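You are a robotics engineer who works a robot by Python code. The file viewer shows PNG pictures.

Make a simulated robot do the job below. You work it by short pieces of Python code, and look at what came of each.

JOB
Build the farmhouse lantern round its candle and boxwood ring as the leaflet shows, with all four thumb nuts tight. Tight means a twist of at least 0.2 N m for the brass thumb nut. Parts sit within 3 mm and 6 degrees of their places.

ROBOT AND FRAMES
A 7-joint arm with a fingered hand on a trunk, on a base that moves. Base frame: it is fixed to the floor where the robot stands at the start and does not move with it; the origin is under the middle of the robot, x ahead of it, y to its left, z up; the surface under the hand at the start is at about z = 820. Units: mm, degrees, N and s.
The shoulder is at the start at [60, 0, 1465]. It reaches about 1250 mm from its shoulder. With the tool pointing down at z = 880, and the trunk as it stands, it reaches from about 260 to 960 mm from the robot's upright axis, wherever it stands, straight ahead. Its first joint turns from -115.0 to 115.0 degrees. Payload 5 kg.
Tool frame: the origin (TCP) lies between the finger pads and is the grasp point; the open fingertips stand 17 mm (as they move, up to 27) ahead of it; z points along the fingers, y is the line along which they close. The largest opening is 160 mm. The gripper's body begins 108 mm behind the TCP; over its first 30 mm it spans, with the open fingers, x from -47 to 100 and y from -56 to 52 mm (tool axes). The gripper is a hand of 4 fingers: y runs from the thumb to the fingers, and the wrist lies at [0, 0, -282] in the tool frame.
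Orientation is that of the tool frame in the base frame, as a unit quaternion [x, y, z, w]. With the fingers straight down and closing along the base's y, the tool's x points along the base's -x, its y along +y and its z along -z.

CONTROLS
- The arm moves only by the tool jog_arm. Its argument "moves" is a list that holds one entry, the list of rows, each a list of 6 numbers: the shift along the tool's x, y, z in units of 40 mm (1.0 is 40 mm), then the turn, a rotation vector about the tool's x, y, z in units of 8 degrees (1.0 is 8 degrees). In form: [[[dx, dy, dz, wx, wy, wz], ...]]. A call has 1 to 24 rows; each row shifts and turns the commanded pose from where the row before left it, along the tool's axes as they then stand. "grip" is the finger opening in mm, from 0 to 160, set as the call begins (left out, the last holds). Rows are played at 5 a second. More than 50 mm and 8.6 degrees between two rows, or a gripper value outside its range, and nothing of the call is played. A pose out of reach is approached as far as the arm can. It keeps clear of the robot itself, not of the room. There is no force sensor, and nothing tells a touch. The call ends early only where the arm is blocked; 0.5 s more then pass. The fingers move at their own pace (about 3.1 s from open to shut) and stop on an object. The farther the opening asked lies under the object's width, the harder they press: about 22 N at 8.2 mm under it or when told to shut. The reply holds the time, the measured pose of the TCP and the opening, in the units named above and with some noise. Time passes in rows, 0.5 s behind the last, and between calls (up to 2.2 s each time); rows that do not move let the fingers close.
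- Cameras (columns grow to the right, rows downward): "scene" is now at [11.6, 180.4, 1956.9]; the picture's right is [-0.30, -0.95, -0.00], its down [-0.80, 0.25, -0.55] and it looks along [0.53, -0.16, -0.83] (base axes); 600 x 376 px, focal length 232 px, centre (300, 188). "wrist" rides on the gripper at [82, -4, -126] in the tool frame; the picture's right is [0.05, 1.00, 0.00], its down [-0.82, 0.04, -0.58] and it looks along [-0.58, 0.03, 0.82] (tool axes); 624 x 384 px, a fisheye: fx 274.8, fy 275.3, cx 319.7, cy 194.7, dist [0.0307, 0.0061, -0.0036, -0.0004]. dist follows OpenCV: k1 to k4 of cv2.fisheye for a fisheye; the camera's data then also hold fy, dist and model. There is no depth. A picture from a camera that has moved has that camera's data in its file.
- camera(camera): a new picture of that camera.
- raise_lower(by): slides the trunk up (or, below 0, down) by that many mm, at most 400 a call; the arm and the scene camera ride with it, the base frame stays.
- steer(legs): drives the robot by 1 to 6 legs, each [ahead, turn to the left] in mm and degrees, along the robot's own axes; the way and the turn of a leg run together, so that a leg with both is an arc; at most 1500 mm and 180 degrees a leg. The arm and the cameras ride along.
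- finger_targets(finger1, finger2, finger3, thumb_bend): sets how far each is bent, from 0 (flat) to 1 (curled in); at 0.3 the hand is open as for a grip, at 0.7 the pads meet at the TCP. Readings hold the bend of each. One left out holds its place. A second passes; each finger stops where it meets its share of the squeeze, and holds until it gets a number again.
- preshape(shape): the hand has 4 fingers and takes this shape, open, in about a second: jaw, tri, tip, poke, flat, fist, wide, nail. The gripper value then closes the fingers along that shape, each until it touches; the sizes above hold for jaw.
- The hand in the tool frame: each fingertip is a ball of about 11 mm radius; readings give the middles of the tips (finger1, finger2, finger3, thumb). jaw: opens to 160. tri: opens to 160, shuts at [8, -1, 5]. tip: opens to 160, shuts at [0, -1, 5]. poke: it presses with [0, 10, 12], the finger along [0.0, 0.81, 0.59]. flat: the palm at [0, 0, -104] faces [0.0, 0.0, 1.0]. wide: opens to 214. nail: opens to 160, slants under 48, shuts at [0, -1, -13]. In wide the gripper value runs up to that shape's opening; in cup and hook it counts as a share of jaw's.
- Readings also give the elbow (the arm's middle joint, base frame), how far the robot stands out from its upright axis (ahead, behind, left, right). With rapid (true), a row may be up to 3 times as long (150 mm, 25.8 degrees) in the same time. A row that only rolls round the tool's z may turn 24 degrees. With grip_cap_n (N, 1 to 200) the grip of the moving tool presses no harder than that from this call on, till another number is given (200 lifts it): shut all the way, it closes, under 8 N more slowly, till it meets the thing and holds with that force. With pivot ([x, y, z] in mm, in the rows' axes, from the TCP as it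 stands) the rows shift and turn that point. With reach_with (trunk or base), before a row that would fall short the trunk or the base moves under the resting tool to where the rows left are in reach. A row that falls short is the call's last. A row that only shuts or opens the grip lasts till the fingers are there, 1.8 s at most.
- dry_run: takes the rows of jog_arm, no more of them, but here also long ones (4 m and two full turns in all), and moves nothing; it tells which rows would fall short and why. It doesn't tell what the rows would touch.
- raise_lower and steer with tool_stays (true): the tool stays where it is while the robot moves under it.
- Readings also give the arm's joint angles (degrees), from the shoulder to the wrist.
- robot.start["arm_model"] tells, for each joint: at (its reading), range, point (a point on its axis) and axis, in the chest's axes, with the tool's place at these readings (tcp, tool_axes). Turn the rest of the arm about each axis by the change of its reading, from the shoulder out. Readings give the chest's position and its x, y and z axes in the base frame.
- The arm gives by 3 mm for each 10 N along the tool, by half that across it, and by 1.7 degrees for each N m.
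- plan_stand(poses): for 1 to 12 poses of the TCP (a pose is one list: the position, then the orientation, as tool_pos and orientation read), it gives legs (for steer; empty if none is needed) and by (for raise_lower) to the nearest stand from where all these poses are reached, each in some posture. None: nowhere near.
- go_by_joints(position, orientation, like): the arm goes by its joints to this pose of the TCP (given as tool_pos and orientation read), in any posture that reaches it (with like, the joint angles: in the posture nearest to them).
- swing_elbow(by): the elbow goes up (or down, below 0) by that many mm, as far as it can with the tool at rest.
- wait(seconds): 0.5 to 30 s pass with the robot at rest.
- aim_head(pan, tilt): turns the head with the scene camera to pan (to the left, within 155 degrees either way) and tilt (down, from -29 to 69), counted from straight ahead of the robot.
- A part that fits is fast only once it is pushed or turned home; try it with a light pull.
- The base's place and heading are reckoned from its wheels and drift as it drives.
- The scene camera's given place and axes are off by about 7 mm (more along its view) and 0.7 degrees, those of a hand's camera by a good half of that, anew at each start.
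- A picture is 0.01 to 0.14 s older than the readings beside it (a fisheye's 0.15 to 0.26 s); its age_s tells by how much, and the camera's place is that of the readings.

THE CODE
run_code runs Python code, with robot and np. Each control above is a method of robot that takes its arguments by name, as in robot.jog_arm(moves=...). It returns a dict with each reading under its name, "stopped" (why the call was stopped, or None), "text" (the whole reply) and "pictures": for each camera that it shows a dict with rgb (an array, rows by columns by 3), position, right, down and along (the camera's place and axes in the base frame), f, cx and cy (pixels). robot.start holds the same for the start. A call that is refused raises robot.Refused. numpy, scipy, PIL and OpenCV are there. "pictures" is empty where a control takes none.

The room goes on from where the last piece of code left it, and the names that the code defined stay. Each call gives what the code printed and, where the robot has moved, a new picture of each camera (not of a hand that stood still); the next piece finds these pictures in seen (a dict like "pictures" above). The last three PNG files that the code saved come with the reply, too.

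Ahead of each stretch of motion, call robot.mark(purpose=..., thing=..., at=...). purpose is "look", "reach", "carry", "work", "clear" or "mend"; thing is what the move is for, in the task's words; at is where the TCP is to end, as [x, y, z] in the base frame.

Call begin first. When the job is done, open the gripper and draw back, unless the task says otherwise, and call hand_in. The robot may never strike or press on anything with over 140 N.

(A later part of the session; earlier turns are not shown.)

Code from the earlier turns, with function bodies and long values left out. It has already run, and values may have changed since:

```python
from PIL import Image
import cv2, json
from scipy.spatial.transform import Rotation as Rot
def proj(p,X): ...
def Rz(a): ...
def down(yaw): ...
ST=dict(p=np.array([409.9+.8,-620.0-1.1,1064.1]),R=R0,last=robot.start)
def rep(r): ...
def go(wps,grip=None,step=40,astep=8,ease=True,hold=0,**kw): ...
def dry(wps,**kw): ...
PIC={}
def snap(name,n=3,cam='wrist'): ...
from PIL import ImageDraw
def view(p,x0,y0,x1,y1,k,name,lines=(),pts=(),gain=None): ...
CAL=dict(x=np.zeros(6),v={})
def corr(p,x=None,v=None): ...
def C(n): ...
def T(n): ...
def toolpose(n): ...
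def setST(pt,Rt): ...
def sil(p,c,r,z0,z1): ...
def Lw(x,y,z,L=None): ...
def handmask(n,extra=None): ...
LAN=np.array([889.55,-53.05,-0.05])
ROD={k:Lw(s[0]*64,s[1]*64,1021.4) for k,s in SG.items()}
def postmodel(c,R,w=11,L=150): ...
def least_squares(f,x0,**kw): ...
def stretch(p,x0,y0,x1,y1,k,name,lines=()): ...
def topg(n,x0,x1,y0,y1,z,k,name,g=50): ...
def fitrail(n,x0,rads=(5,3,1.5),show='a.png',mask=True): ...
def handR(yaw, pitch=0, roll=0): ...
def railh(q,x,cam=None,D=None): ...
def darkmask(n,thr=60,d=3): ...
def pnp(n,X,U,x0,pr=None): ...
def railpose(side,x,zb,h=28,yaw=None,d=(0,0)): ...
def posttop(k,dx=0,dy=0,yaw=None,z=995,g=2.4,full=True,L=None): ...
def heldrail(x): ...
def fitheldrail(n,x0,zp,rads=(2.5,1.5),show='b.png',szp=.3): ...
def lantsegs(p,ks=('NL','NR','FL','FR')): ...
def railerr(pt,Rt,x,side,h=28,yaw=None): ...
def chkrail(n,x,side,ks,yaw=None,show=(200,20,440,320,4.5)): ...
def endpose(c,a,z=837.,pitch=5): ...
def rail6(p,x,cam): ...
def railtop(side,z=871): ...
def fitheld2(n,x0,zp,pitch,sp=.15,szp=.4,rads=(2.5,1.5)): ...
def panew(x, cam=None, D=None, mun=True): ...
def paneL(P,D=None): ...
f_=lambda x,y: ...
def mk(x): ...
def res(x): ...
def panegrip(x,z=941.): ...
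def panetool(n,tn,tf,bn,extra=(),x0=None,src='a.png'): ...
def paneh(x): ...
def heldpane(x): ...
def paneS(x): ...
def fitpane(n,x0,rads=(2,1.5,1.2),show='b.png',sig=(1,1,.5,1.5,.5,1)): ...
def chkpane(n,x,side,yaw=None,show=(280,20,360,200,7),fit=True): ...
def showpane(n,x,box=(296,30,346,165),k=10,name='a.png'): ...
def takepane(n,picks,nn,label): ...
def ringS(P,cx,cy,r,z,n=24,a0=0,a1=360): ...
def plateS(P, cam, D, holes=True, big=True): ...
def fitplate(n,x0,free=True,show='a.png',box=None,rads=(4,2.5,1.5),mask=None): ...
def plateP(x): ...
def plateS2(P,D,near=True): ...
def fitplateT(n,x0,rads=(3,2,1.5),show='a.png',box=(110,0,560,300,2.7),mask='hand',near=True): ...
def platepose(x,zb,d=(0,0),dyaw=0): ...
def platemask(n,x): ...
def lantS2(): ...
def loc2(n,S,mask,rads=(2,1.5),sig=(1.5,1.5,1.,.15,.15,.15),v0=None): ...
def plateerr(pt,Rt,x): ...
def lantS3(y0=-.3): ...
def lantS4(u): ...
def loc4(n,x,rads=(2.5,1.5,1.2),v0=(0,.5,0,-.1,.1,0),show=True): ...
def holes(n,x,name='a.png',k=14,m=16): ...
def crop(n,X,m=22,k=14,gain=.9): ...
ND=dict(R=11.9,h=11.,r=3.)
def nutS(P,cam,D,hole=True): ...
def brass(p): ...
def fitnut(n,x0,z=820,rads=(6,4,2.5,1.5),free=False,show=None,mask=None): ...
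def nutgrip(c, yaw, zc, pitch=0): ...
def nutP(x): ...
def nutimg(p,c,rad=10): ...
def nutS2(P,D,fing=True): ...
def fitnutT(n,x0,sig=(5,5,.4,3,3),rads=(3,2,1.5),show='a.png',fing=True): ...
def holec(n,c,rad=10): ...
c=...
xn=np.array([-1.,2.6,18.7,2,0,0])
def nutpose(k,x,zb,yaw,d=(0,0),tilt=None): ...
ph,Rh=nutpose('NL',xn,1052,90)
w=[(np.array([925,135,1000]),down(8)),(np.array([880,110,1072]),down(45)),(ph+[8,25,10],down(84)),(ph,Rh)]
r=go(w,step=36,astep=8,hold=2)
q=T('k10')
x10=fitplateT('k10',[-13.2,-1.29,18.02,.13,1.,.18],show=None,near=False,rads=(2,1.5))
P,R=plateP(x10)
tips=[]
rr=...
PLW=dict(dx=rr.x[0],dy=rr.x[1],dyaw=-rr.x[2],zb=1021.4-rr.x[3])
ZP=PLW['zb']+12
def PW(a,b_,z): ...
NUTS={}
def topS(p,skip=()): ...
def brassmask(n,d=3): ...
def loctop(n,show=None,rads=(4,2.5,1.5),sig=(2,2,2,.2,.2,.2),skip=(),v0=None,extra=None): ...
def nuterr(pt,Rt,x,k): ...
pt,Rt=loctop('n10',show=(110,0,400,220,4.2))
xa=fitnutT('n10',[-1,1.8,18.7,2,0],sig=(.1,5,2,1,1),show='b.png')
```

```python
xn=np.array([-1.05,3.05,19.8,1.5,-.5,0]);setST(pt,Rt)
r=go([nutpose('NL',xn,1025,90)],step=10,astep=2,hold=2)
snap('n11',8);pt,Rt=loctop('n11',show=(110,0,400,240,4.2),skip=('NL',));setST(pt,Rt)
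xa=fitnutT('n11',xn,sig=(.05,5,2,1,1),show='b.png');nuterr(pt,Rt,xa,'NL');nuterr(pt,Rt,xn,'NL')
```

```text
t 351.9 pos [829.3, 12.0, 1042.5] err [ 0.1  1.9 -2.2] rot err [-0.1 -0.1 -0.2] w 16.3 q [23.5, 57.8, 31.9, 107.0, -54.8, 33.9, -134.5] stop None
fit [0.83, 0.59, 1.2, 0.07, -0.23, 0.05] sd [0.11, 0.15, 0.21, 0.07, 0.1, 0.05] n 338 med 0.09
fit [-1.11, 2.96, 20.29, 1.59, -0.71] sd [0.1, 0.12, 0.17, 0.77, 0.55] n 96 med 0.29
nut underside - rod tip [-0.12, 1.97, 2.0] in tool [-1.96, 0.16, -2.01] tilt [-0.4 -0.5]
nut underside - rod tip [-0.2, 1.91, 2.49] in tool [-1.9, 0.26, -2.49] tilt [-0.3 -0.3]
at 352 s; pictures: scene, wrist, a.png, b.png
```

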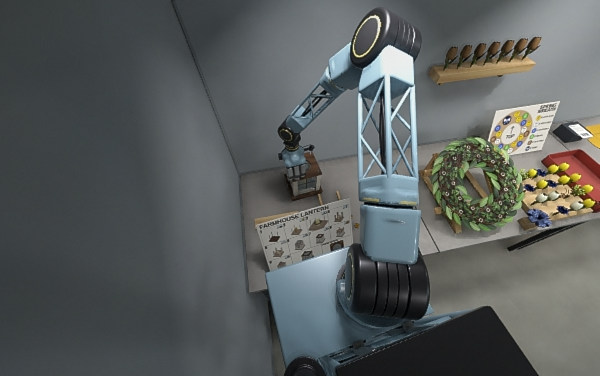

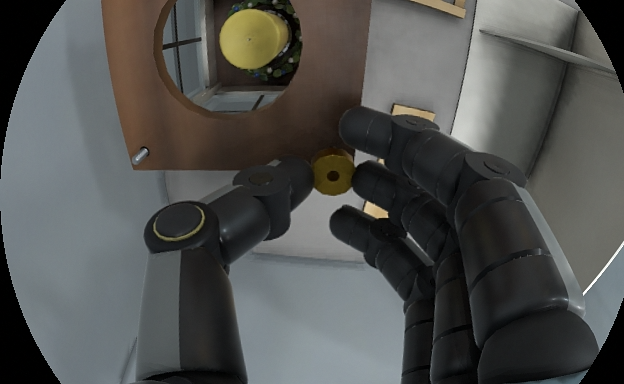

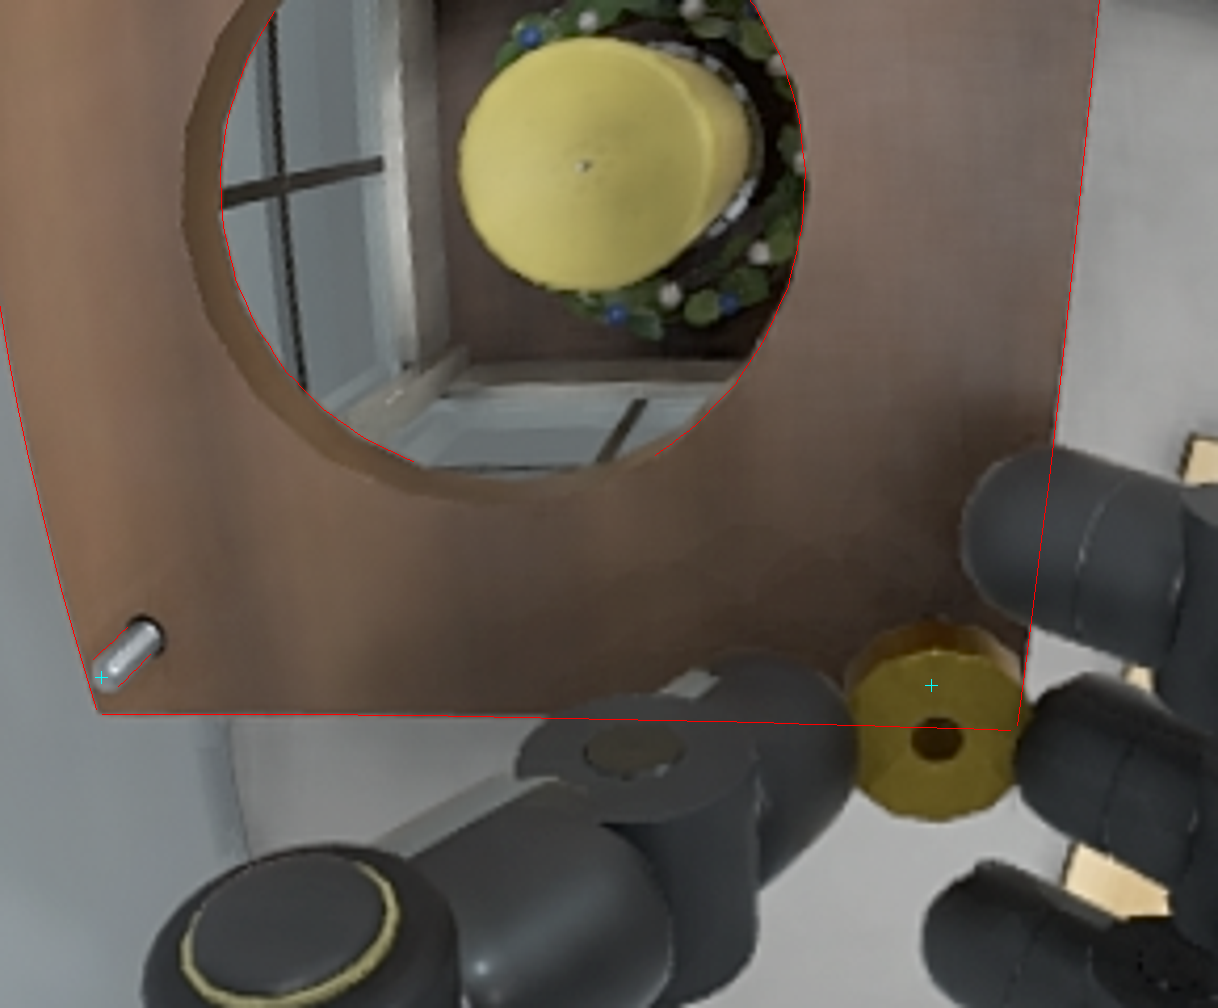

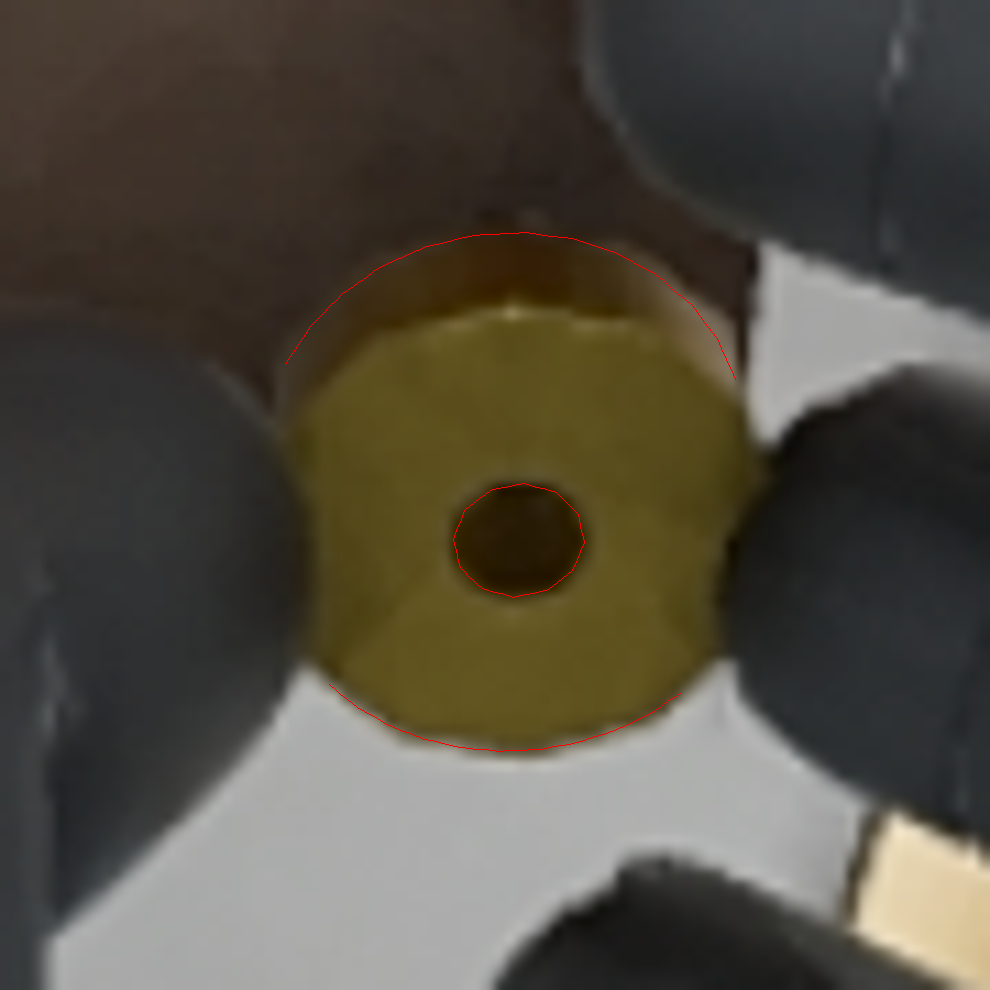

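```python
r=go([nutpose('NL',xn,1022.8,90)],step=3,astep=2,hold=1)
snap('n12',8);pt,Rt=loctop('n12',skip=('NL',));setST(pt,Rt);e=nuterr(pt,Rt,xn,'NL')
if np.hypot(*e[:2])<1.1:
    r=go([nutpose('NL',xn,1018.5,90)],step=2,astep=2,hold=1)
    snap('n13',8);pt,Rt=loctop('n13',skip=('NL',));e=nuterr(pt,Rt,xn,'NL')
    xa=fitnutT('n13',xn,sig=(.05,5,2,1,1),show='b.png');nuterr(pt,Rt,xa,'NL')
```

```text
t 352.5 pos [829.6, 8.3, 1042.2] err [ 0.4 -1.8 -0.3] rot err [-0.6  0.1  0.3] w 16.3 q [23.3, 57.9, 31.7, 106.7, -55.1, 34.3, -134.9] stop None
fit [0.38, -0.08, 1.22, 0.37, -0.59, -0.23] sd [0.14, 0.2, 0.31, 0.09, 0.14, 0.06] n 334 med 0.11
nut underside - rod tip [-0.41, -0.29, 1.48] in tool [0.3, 0.43, -1.47] tilt [-0.6 -0.1]
t 353.6 pos [829.3, 9.5, 1038.3] err [ 0.1 -0.6  0.1] rot err [-0.2  0.9 -0.3] w 16.4 q [23.6, 58.7, 32.2, 105.9, -54.2, 35.3, -135.6] stop None
fit [-1.64, 0.62, -1.11, -0.08, -0.9, 0.48] sd [0.12, 0.17, 0.27, 0.08, 0.13, 0.05] n 332 med 0.11
nut underside - rod tip [-0.14, -0.9, -2.52] in tool [0.87, 0.08, 2.54] tilt [-0.   0.1]
fit [-1.07, 2.9, 19.71, 1.63, -1.66] sd [0.05, 0.12, 0.13, 0.76, 0.58] n 90 med 0.2
nut underside - rod tip [0.01, -0.89, -2.44] in tool [0.86, -0.07, 2.45] tilt [-0.1 -1. ]
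at 354 s; pictures: scene, wrist, b.png
```

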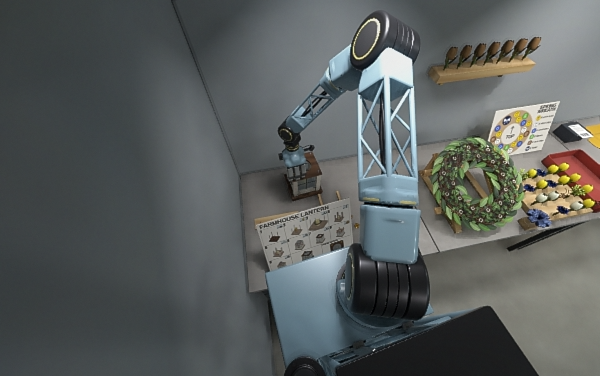

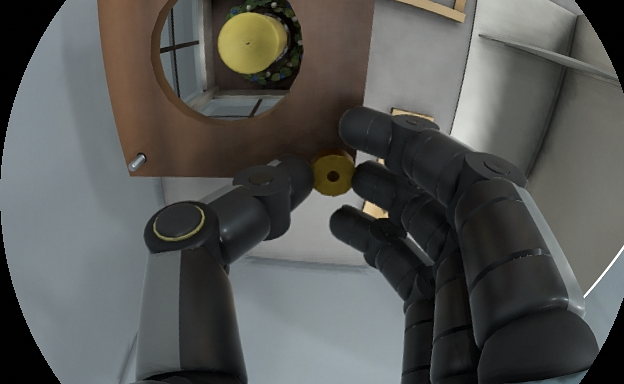

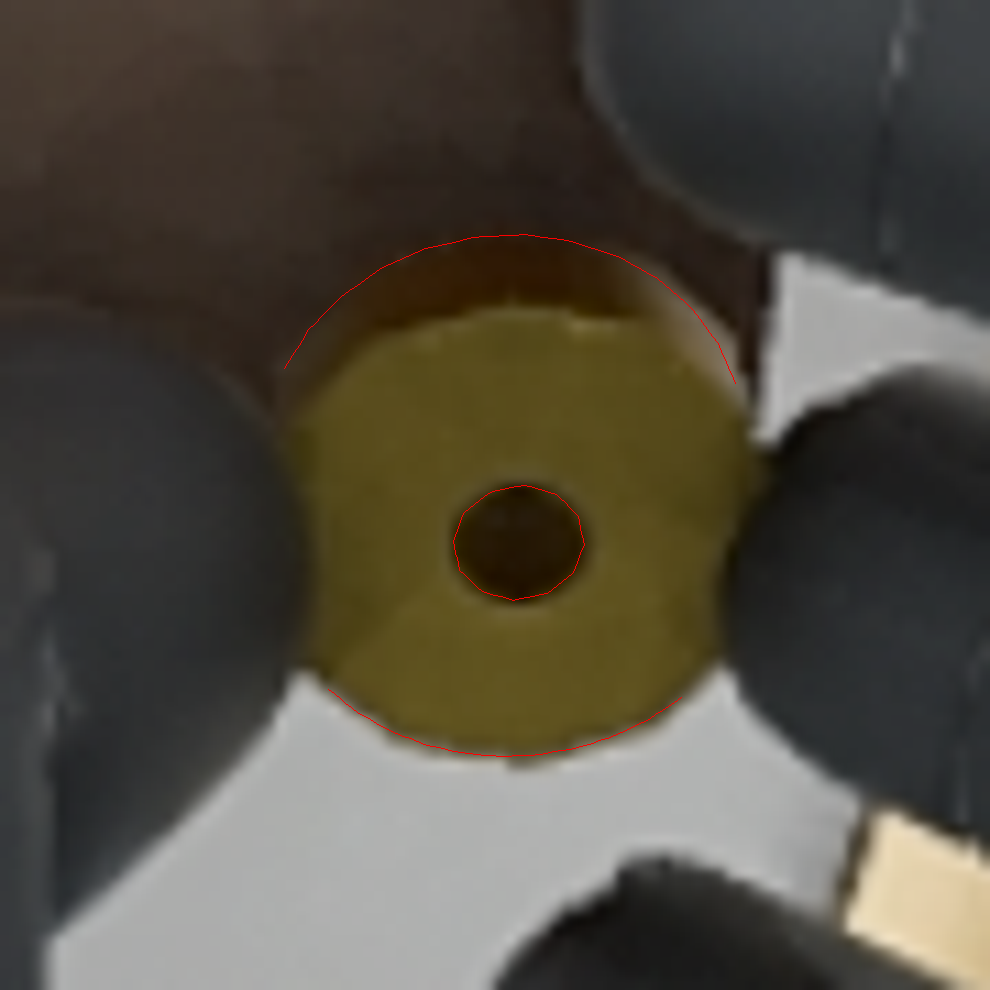

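```python
setST(pt,Rt);xn=np.array([-1.05,2.95,19.7,1.5,-.8,0])
robot.mark(purpose='work',thing='brass thumb nut (first): start it on the rod',at=[829.,10.,1036.])
r=go([nutpose('NL',xn,1016.3,90,d=(0,-.3))],step=2,astep=2,hold=1)
snap('n14',8);pt,Rt=loctop('n14',skip=('NL',));e=nuterr(pt,Rt,xn,'NL')
xa=fitnutT('n14',xn,sig=(.05,5,2,1,1),show='b.png');nuterr(pt,Rt,xa,'NL');print(r['fingertips'],r['text'])
```

```text
t 354.7 pos [829.0, 10.1, 1038.0] err [-0.1  0.2  2.1] rot err [-0.3  1.3 -0.2] w 16.7 q [23.1, 58.8, 31.9, 105.6, -54.2, 35.7, -135.3] stop None
fit [0.01, -0.44, -0.53, -0.04, -0.53, 0.03] sd [0.11, 0.15, 0.24, 0.07, 0.12, 0.05] n 343 med 0.11
nut underside - rod tip [0.04, 0.25, -3.86] in tool [-0.31, -0.18, 3.85] tilt [0.6 0.2]
fit [-1.08, 3.0, 18.59, 2.09, -1.66] sd [0.06, 0.11, 0.13, 0.81, 0.56] n 98 med 0.23
nut underside - rod tip [0.03, 0.3, -2.75] in tool [-0.35, -0.13, 2.74] tilt [ 0.  -0.7]
[[30.1, 13.8, 3.9], [-0.2, 23.1, 5.6], [-30.0, 12.7, 5.3], [-0.4, -19.5, 3.7]] clock: 354.7
tool_pos: [829.0, 10.1, 1038.0]
orientation: [-0.706, 0.708, 0.01, -0.024]
gripper_width: 16.7
shape: jaw
bend: [0.69, 0.64, 0.69, 0.66]
fingertips: [[30.1, 13.8, 3.9], [-0.2, 23.1, 5.6], [-30.0, 12.7, 5.3], [-0.4, -19.5, 3.7]]
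joint angles: [23.1, 58.8, 31.9, 105.6, -54.2, 35.7, -135.3]
elbow: [628.6, -152.5, 1694.0]
joints allow a turn about the tool's z of: [360.0, -50.0]
trunk travel left (down, up): [-821.0, 169.0]
robot x, y, heading: [150.0, -2.5, -0.1]
stands out: [762.0, 310.0, 350.0, 350.0]
chest position: [149.1, 0.9, 1466.2]
chest axes: [[1.0, -0.0007, 0.0002], [0.0007, 1.0, -0.0001], [-0.0002, 0.0001, 1.0]]
head pan, tilt: [-17.3, 56.6]
at 355 s; pictures: scene, wrist, b.png
```

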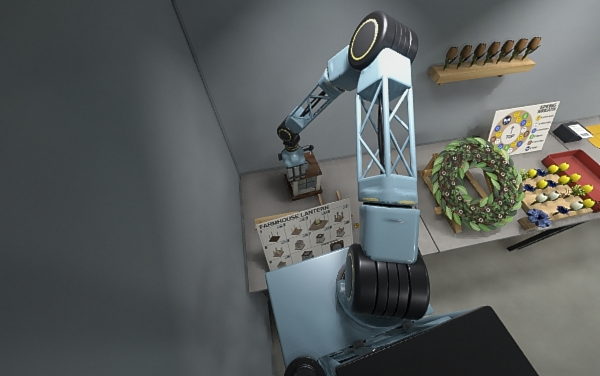

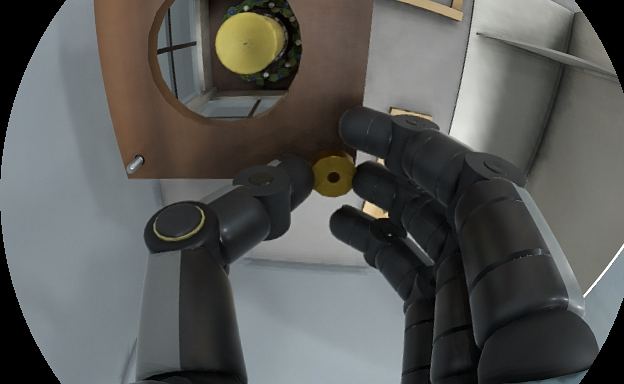

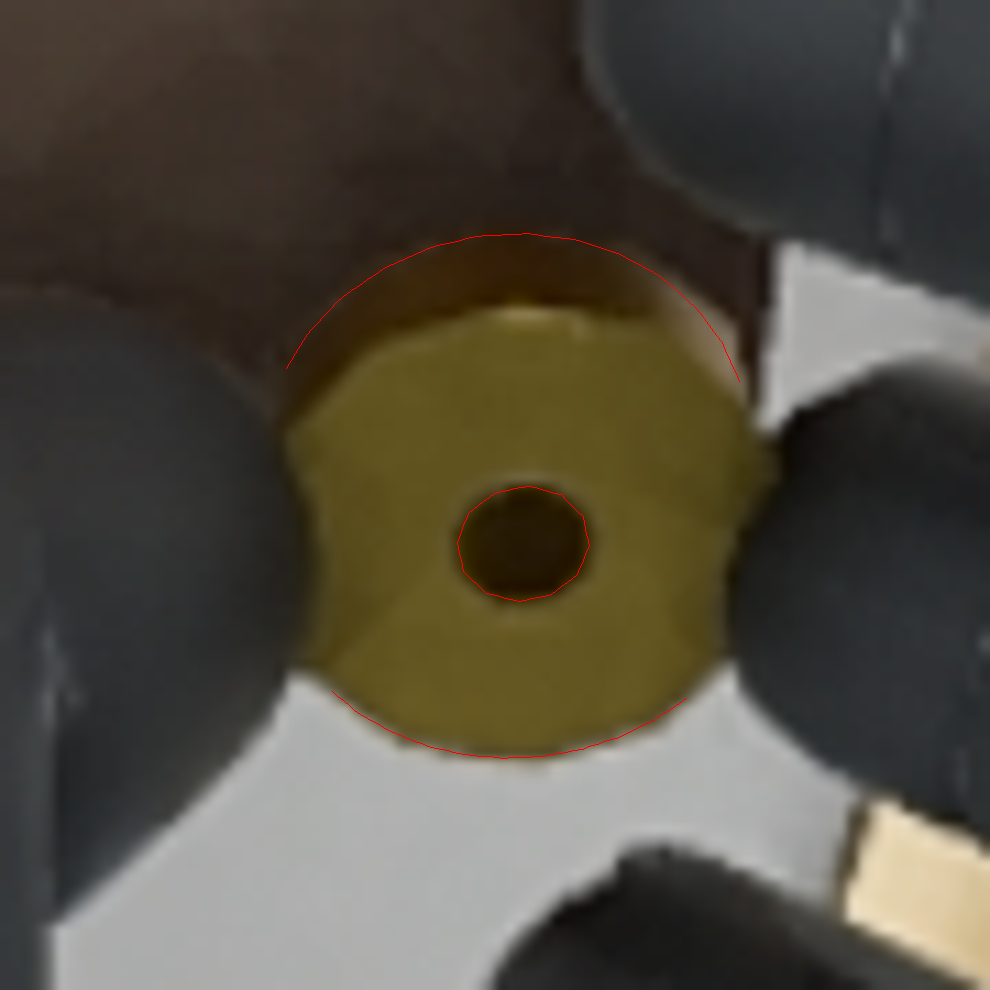

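```python
def meanR(n,Rt):
    return Rot.from_quat([Rt.as_quat(),PIC[n]['tR'].as_quat()]).mean()
def turn(c,deg,dz=0,astep=16,dxy=(0,0),**kw):
    # turn the tool about the vertical through c; deg<0 is clockwise from above
    n=int(np.ceil(abs(deg)/astep));p0,R0_=ST['p'].copy(),ST['R'];c=np.r_[c[:2],0.];rows=[];p,R=p0,R0_
    s=np.r_[.5,np.ones(n-1),.5];s=np.cumsum(s)/s.sum()
    for f in s:
        Q=Rz(deg*f)*R0_;q=c+Rz(deg*f).apply(p0-c)+f*np.r_[dxy,dz]
        rows.append([float(x) for x in np.r_[R.inv().apply(q-p)/40,(R.inv()*Q).as_rotvec(degrees=True)/8]]);p,R=q,Q
    hold=kw.pop('hold',0);pre=kw.pop('pre',0);rows=[[0.]*6]*pre+rows+[[0.]*6]*hold
    assert len(rows)<=24,len(rows)
    r=robot.jog_arm(moves=[rows],rapid=True,**kw);ST['p'],ST['R']=p,R
    if r['stopped']:print('STOPPED',r['text'])
    rep(r);return r
ST['R']=meanR('n14',Rt);c=ST['p']+ST['R'].apply(xa[:3]);print(c,(ST['R']).apply([0,0,1]))
rows=[[0,0,0,0,0,3.]]*14
print(robot.dry_run(moves=[rows])['text'])
```

```text
Traceback (most recent call last):
  File "code183", line 15, in <module>
    ST['R']=meanR('n14',Rt);c=ST['p']+ST['R'].apply(xa[:3]);print(c,(ST['R']).apply([0,0,1]))
            ~~~~~^^^^^^^^^^
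  File "code183", line 2, in meanR
    return Rot.from_quat([Rt.as_quat(),PIC[n]['tR'].as_quat()]).mean()
                                       ~~~~~~^^^^^^
KeyError: 'tR'
at 355 s; pictures: none, as the robot has not moved
```

```python
def readpose(n):
    v=CAL['v'].pop(n,None);o=toolpose(n)
    if v is not None:CAL['v'][n]=v
    return o
def meanR(n,Rt):
    return Rot.from_quat([Rt.as_quat(),readpose(n)[1].as_quat()]).mean()
ST['R']=meanR('n14',Rt);c=ST['p']+ST['R'].apply(xa[:3]);print(c,np.degrees((ST['R']).apply([0,0,1])[:2]),np.degrees(Rt.apply([0,0,1])[:2]))
print(robot.dry_run(moves=[[[0,0,0,0,0,3.]]*14])['text'])
print(robot.start['arm_model']['range'])
```

```text
[ 825.3   10.7 1017.5] [-2.4 -1. ] [-2.1 -1. ]
every row is in reach
fingertips at the last pose, as now bent (base frame): [[829.0, -23.0, 1032.0], [808.0, 1.0, 1030.0], [806.0, 32.0, 1031.0], [847.0, 18.0, 1031.0]]
[[-112.0, 112.0], [-18.0, 155.0], [-147.0, 147.0], [2.0, 147.0], [-164.0, 164.0], [-115.0, 115.0], [-172.0, 172.0]]
at 355 s; pictures: scene, wrist
```

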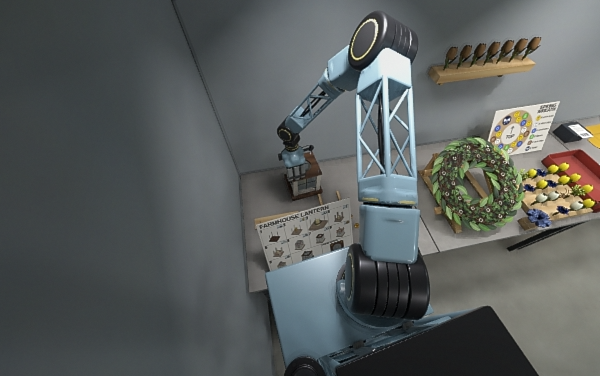

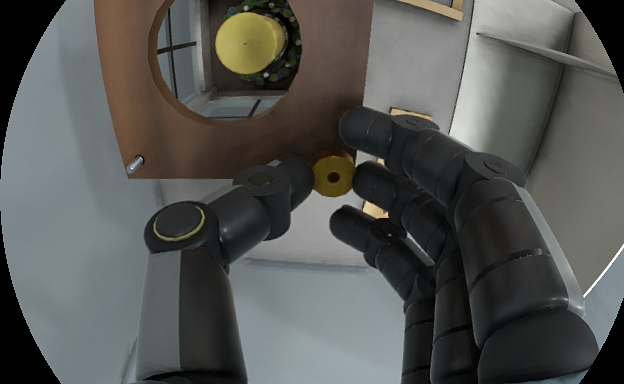

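```python
robot.mark(purpose='work',thing='brass thumb nut (first): turn it onto the rod',at=[825.6,11.,1036.])
r=turn(c,-180,dz=-.4,astep=15,hold=1)
snap('n15',8);pt,Rt=loctop('n15',skip=('NL',),show=(150,0,560,384,2.8));xb_=fitnutT('n15',xa,sig=(.05,5,2,1,1),show='b.png');nuterr(pt,Rt,xb_,'NL');print(pt,ST['p'],r['fingertips'])
```

```text
t 357.9 pos [823.2, 10.3, 1034.4] err [ 1.6 -1.2 -1.1] rot err [-0.   0.1 -0.3] w 16.5 q [-2.9, 51.6, -2.6, 110.5, 10.8, 15.8, -8.6] stop None
fit [-0.99, 0.97, -0.6, -0.22, -0.14, -0.16] sd [0.12, 0.09, 0.29, 0.08, 0.11, 0.05] n 184 med 0.09
fit [-1.11, 2.33, 16.09, 2.96, -13.22] sd [0.06, 0.11, 0.17, 0.77, 0.73] n 78 med 0.18
nut underside - rod tip [-0.26, -0.54, -2.42] in tool [-0.57, -0.36, 2.4] tilt [ 0.7 12.5]
[ 822.3   11.4 1035. ] [ 821.6   11.5 1035.5] [[30.1, 13.8, 3.9], [-0.2, 23.1, 5.6], [-30.0, 12.7, 5.3], [-0.4, -19.5, 3.7]]
at 358 s; pictures: scene, wrist, a.png, b.png
```

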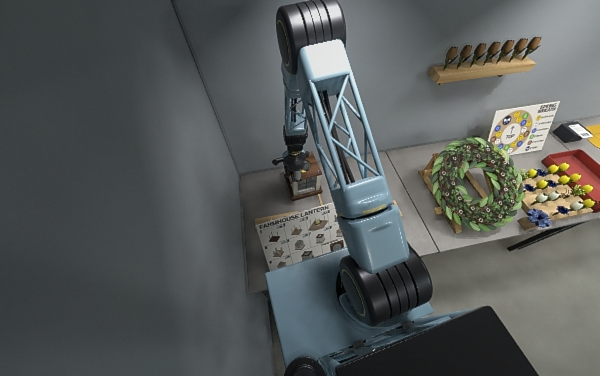

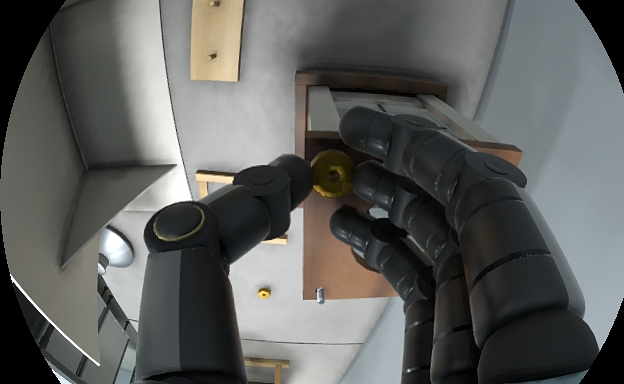

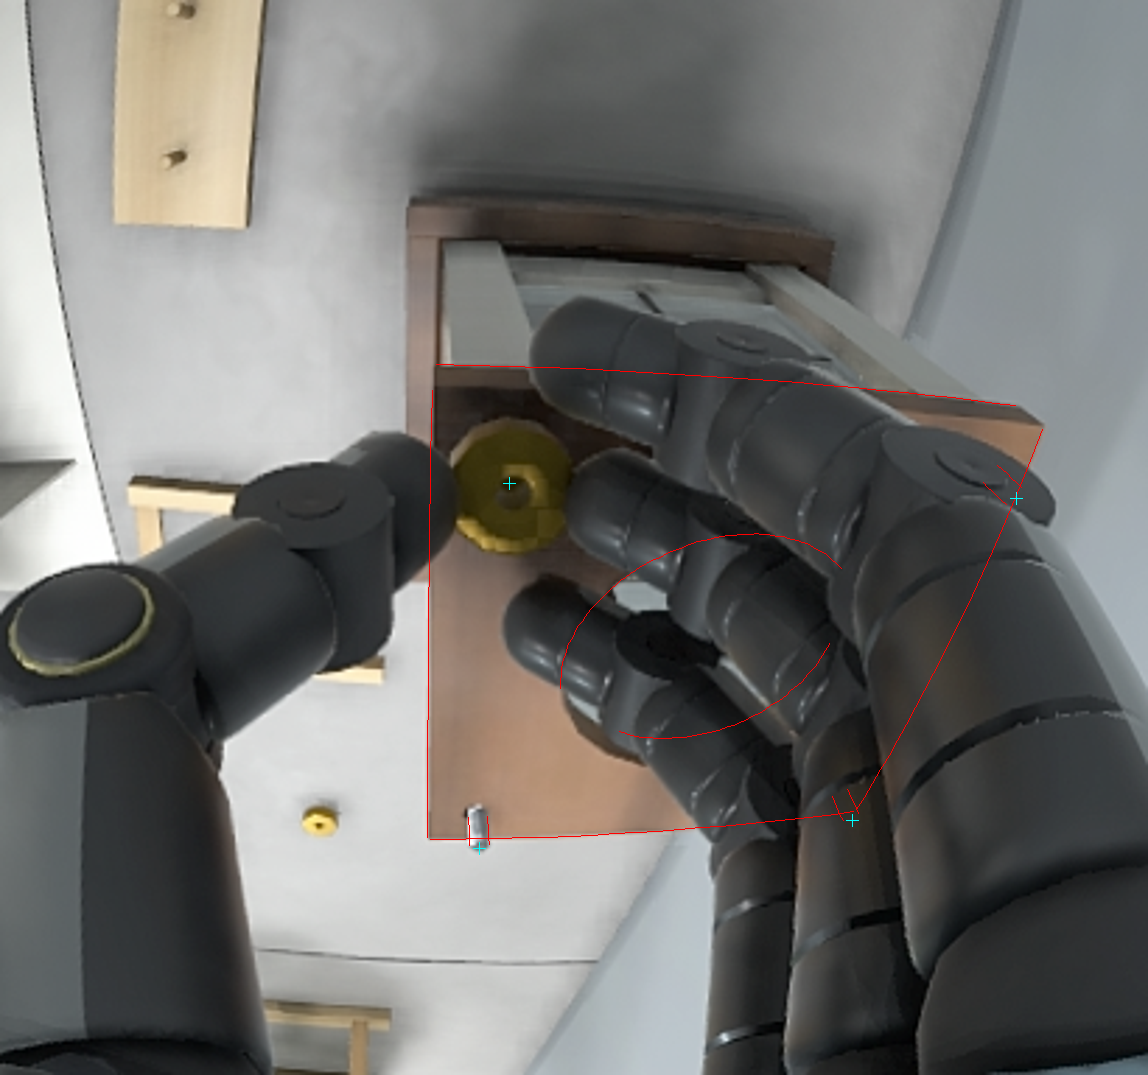

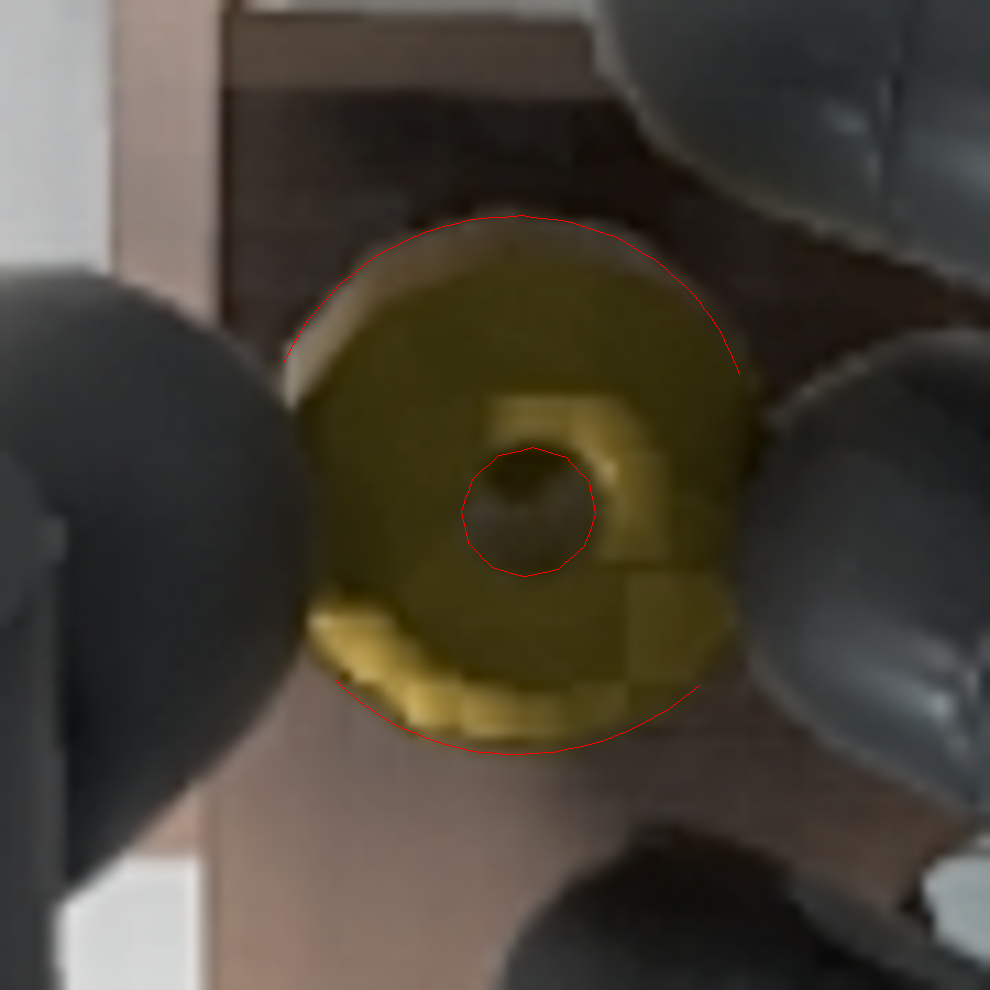

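```python
for n,x0 in(('n10',xn),('n13',xn),('n14',xa),('n15',[-2.5,2.3,18.5,3,-13])):
    x=fitnutT(n,x0,sig=(20,20,20,20,20),show=None,rads=(2,1.5));P,R=nutP(x);print(n,'top',P(0,0,10).round(1),'under',x[:3].round(1),holec(n,proj(T(n),P(0,0,10))[0])[0])
ims=[np.array(Image.fromarray((255*(PIC[n]['rgb'][138:208,293:373]/255.)**.5).astype(np.uint8)).resize((800,700),Image.BICUBIC)) for n in('n14','n15')]
Image.fromarray(np.hstack(ims)).save('a.png')
```

```text
fit [-1.98, 3.2, 21.54, 0.99, -2.31] sd [0.22, 0.11, 0.34, 0.92, 0.7] n 103 med 0.2
n10 top [-1.6  3.4 11.5] under [-2.   3.2 21.5] [332.8 175.6]
fit [-1.92, 2.64, 20.77, 3.77, -3.75] sd [0.26, 0.16, 0.39, 1.14, 0.72] n 94 med 0.26
n13 top [-1.3  3.3 10.8] under [-1.9  2.6 20.8] [332.9 175.9]
fit [-2.11, 2.74, 19.88, 4.69, -3.97] sd [0.25, 0.13, 0.36, 1.04, 0.71] n 102 med 0.28
n14 top [-1.4  3.6  9.9] under [-2.1  2.7 19.9] [333.1 177. ]
fit [-2.98, 2.88, 18.29, 0.79, -16.27] sd [0.34, 0.16, 0.49, 1.01, 0.82] n 83 med 0.19
n15 top [-0.2  3.   8.7] under [-3.   2.9 18.3] [332.6 176.1]
at 358 s; pictures: a.png
```

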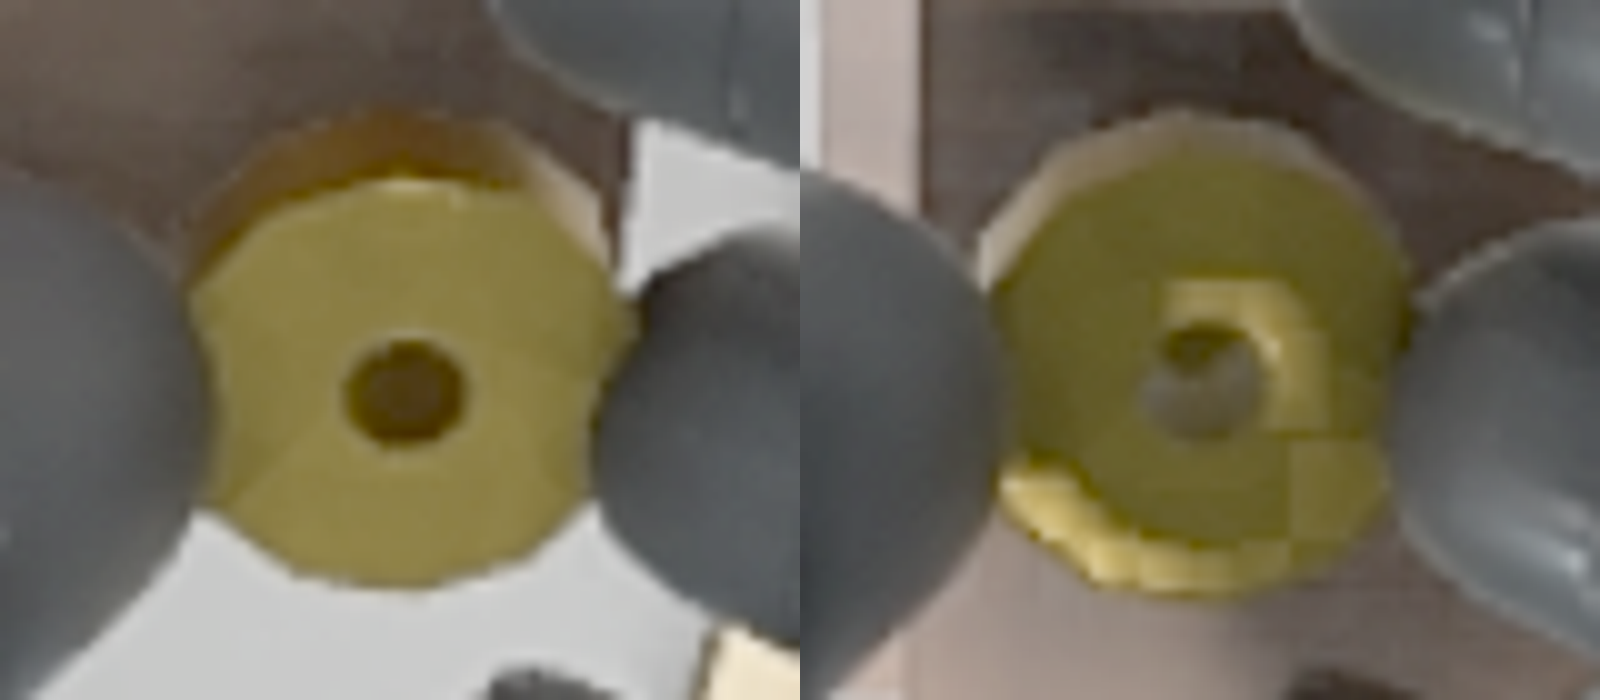

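```python
p=snap('m1',n=6);s=snap('m1s',n=4,cam='scene')
q=T('m1');u,v=proj(q,np.array([-1,3,15.]))[0].astype(int);print(u,v)
view(q,u-60,v-45,u+60,v+55,9,'a.png',gain=.8)
view(q,0,0,624,384,2,'b.png',gain=.9)
view(s,0,0,600,376,2,'c.png')
print(ND,xa,xn,xb_,ST['last']['text'])
```

```text
331 171
{'R': 13.0, 'h': 10.0, 'r': 3.0} [-1.1  3.  18.6  2.1 -1.7  0. ] [-1.1  3.  19.7  1.5 -0.8  0. ] [ -1.1   2.3  16.1   3.  -13.2   0. ] clock: 357.9
tool_pos: [823.2, 10.3, 1034.4]
orientation: [0.71, 0.704, 0.02, 0.008]
gripper_width: 16.5
shape: jaw
bend: [0.69, 0.64, 0.69, 0.66]
fingertips: [[30.1, 13.8, 3.9], [-0.2, 23.1, 5.6], [-30.0, 12.7, 5.3], [-0.4, -19.5, 3.7]]
joint angles: [-2.9, 51.6, -2.6, 110.5, 10.8, 15.8, -8.6]
elbow: [631.0, 17.6, 1742.5]
joints allow a turn about the tool's z of: [230.0, -230.0]
trunk travel left (down, up): [-821.0, 169.0]
robot x, y, heading: [150.0, -2.5, -0.1]
stands out: [743.0, 310.0, 350.0, 350.0]
chest position: [150.9, -0.6, 1464.3]
chest axes: [[1.0, -0.0006, -0.0003], [0.0006, 1.0, 0.0003], [0.0003, -0.0003, 1.0]]
head pan, tilt: [-17.3, 56.6]
at 358 s; pictures: a.png, b.png, c.png
```

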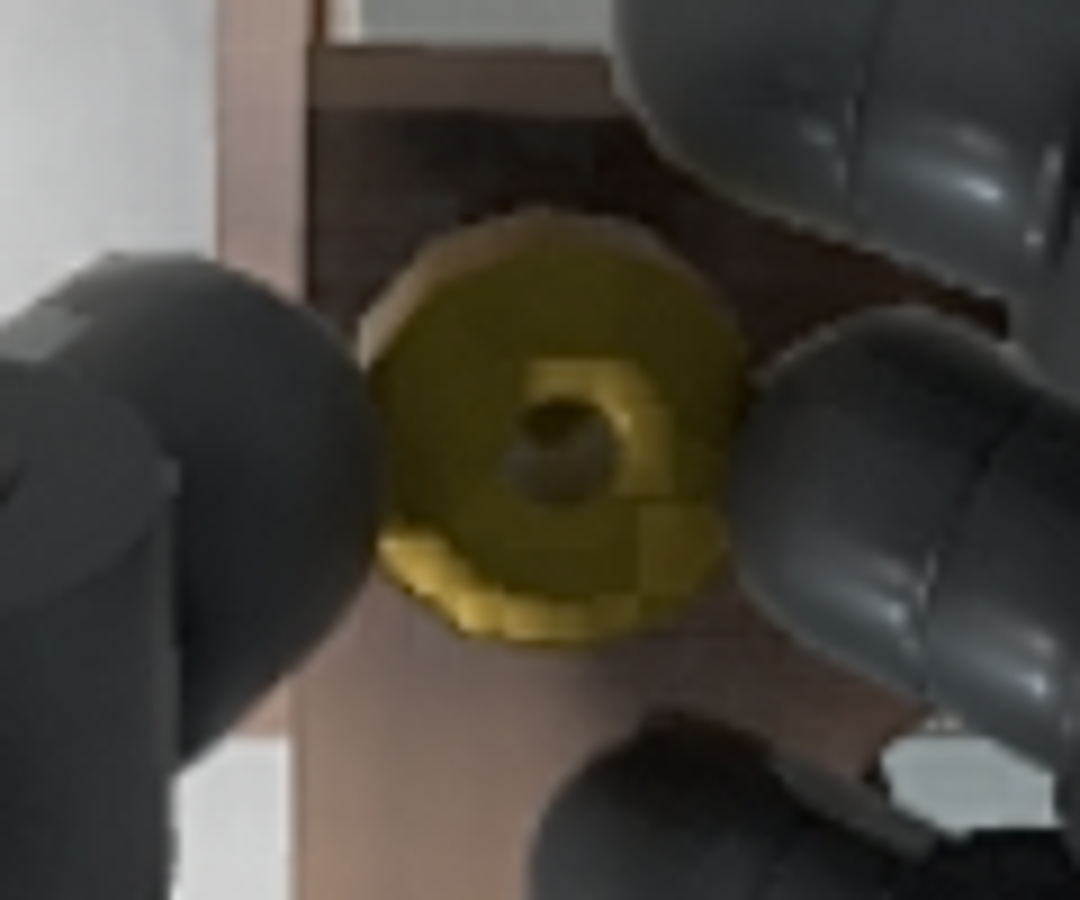

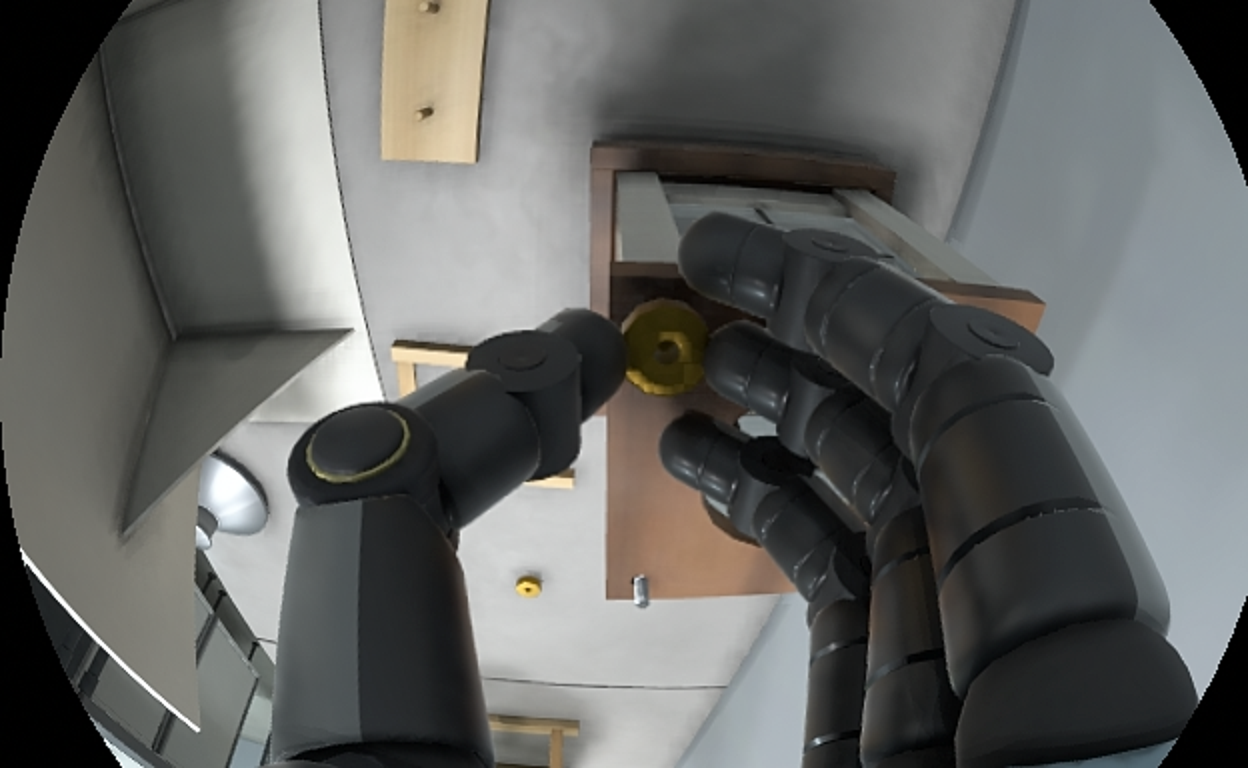

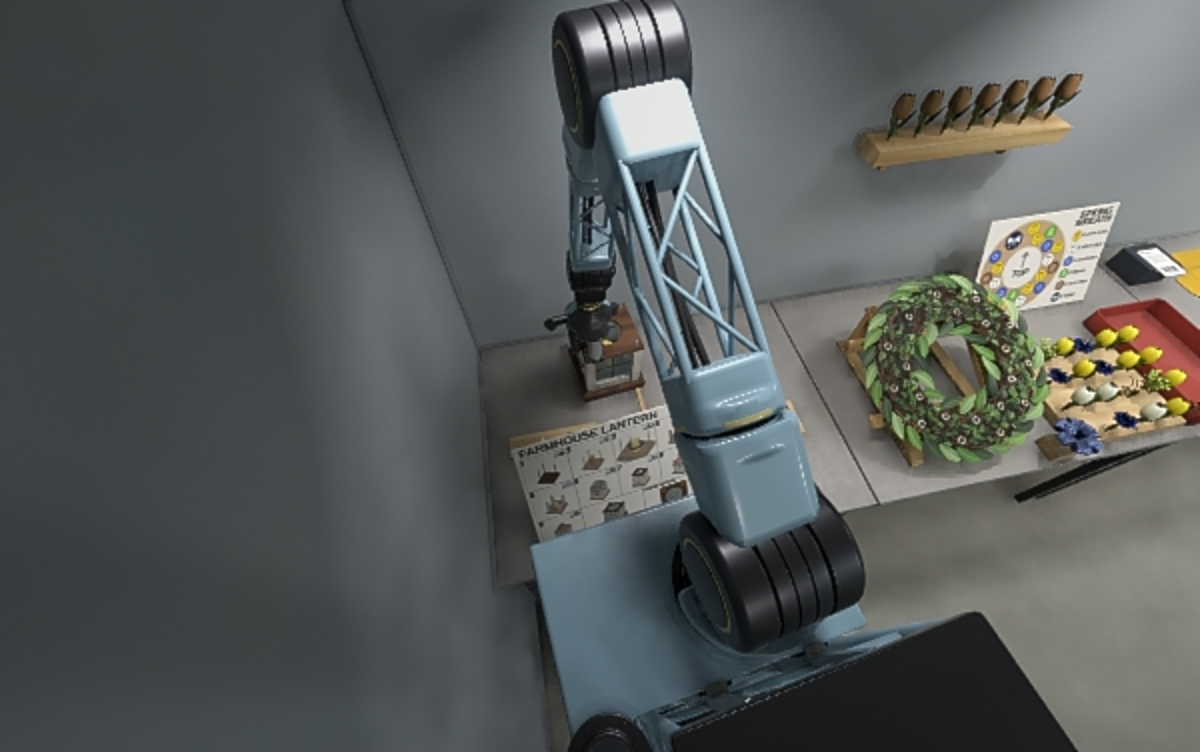

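```python
def tcrop(n,m=32,k=8,c=(332,174),gain=.75):
    a=PIC[n]['rgb'][c[1]-m:c[1]+m,c[0]-m:c[0]+m];a=(255*(a/255.)**gain).astype(np.uint8)
    im=Image.fromarray(a).resize((2*m*k,2*m*k),Image.BICUBIC);ImageDraw.Draw(im).text((5,5),n,fill=(255,0,0));return np.array(im)
def sheet(ns,name='a.png',cols=3,**kw):
    ims=[tcrop(n,**kw) for n in ns]
    while len(ims)%cols:ims.append(ims[0]*0)
    Image.fromarray(np.vstack([np.hstack(ims[i:i+cols]) for i in range(0,len(ims),cols)])).save(name)
sheet(['n10','n11','n12','n13','n14','m1'])
for n in ['n10','n11','n12','n13','n14','n15']:
    pt,Rt=toolpose(n);print(n,pt.round(2),np.degrees(Rt.apply([0,0,-1])[:2]).round(2),PIC[n]['cp'].round(2),n in CAL['v'])
```

```text
n10 [ 830.6   10.8 1070.9] [ 2.1 -0.1] [ 828.9   10.  1070.6] True
n11 [ 828.9   11.9 1043.6] [1.2 0.2] [ 829.2   10.1 1044.7] True
n12 [ 828.6    9.8 1042.6] [0.9 0.4] [ 829.2   10.1 1042.5] True
n13 [ 829.     9.3 1038.6] [1.5 0.7] [ 829.2   10.1 1038.2] True
n14 [ 829.3   10.5 1037.1] [2.1 1. ] [ 829.1    9.9 1035.9] True
n15 [ 822.3   11.4 1035. ] [-2.5 -0.6] [ 821.5   11.5 1035.5] True
at 358 s; pictures: a.png
```

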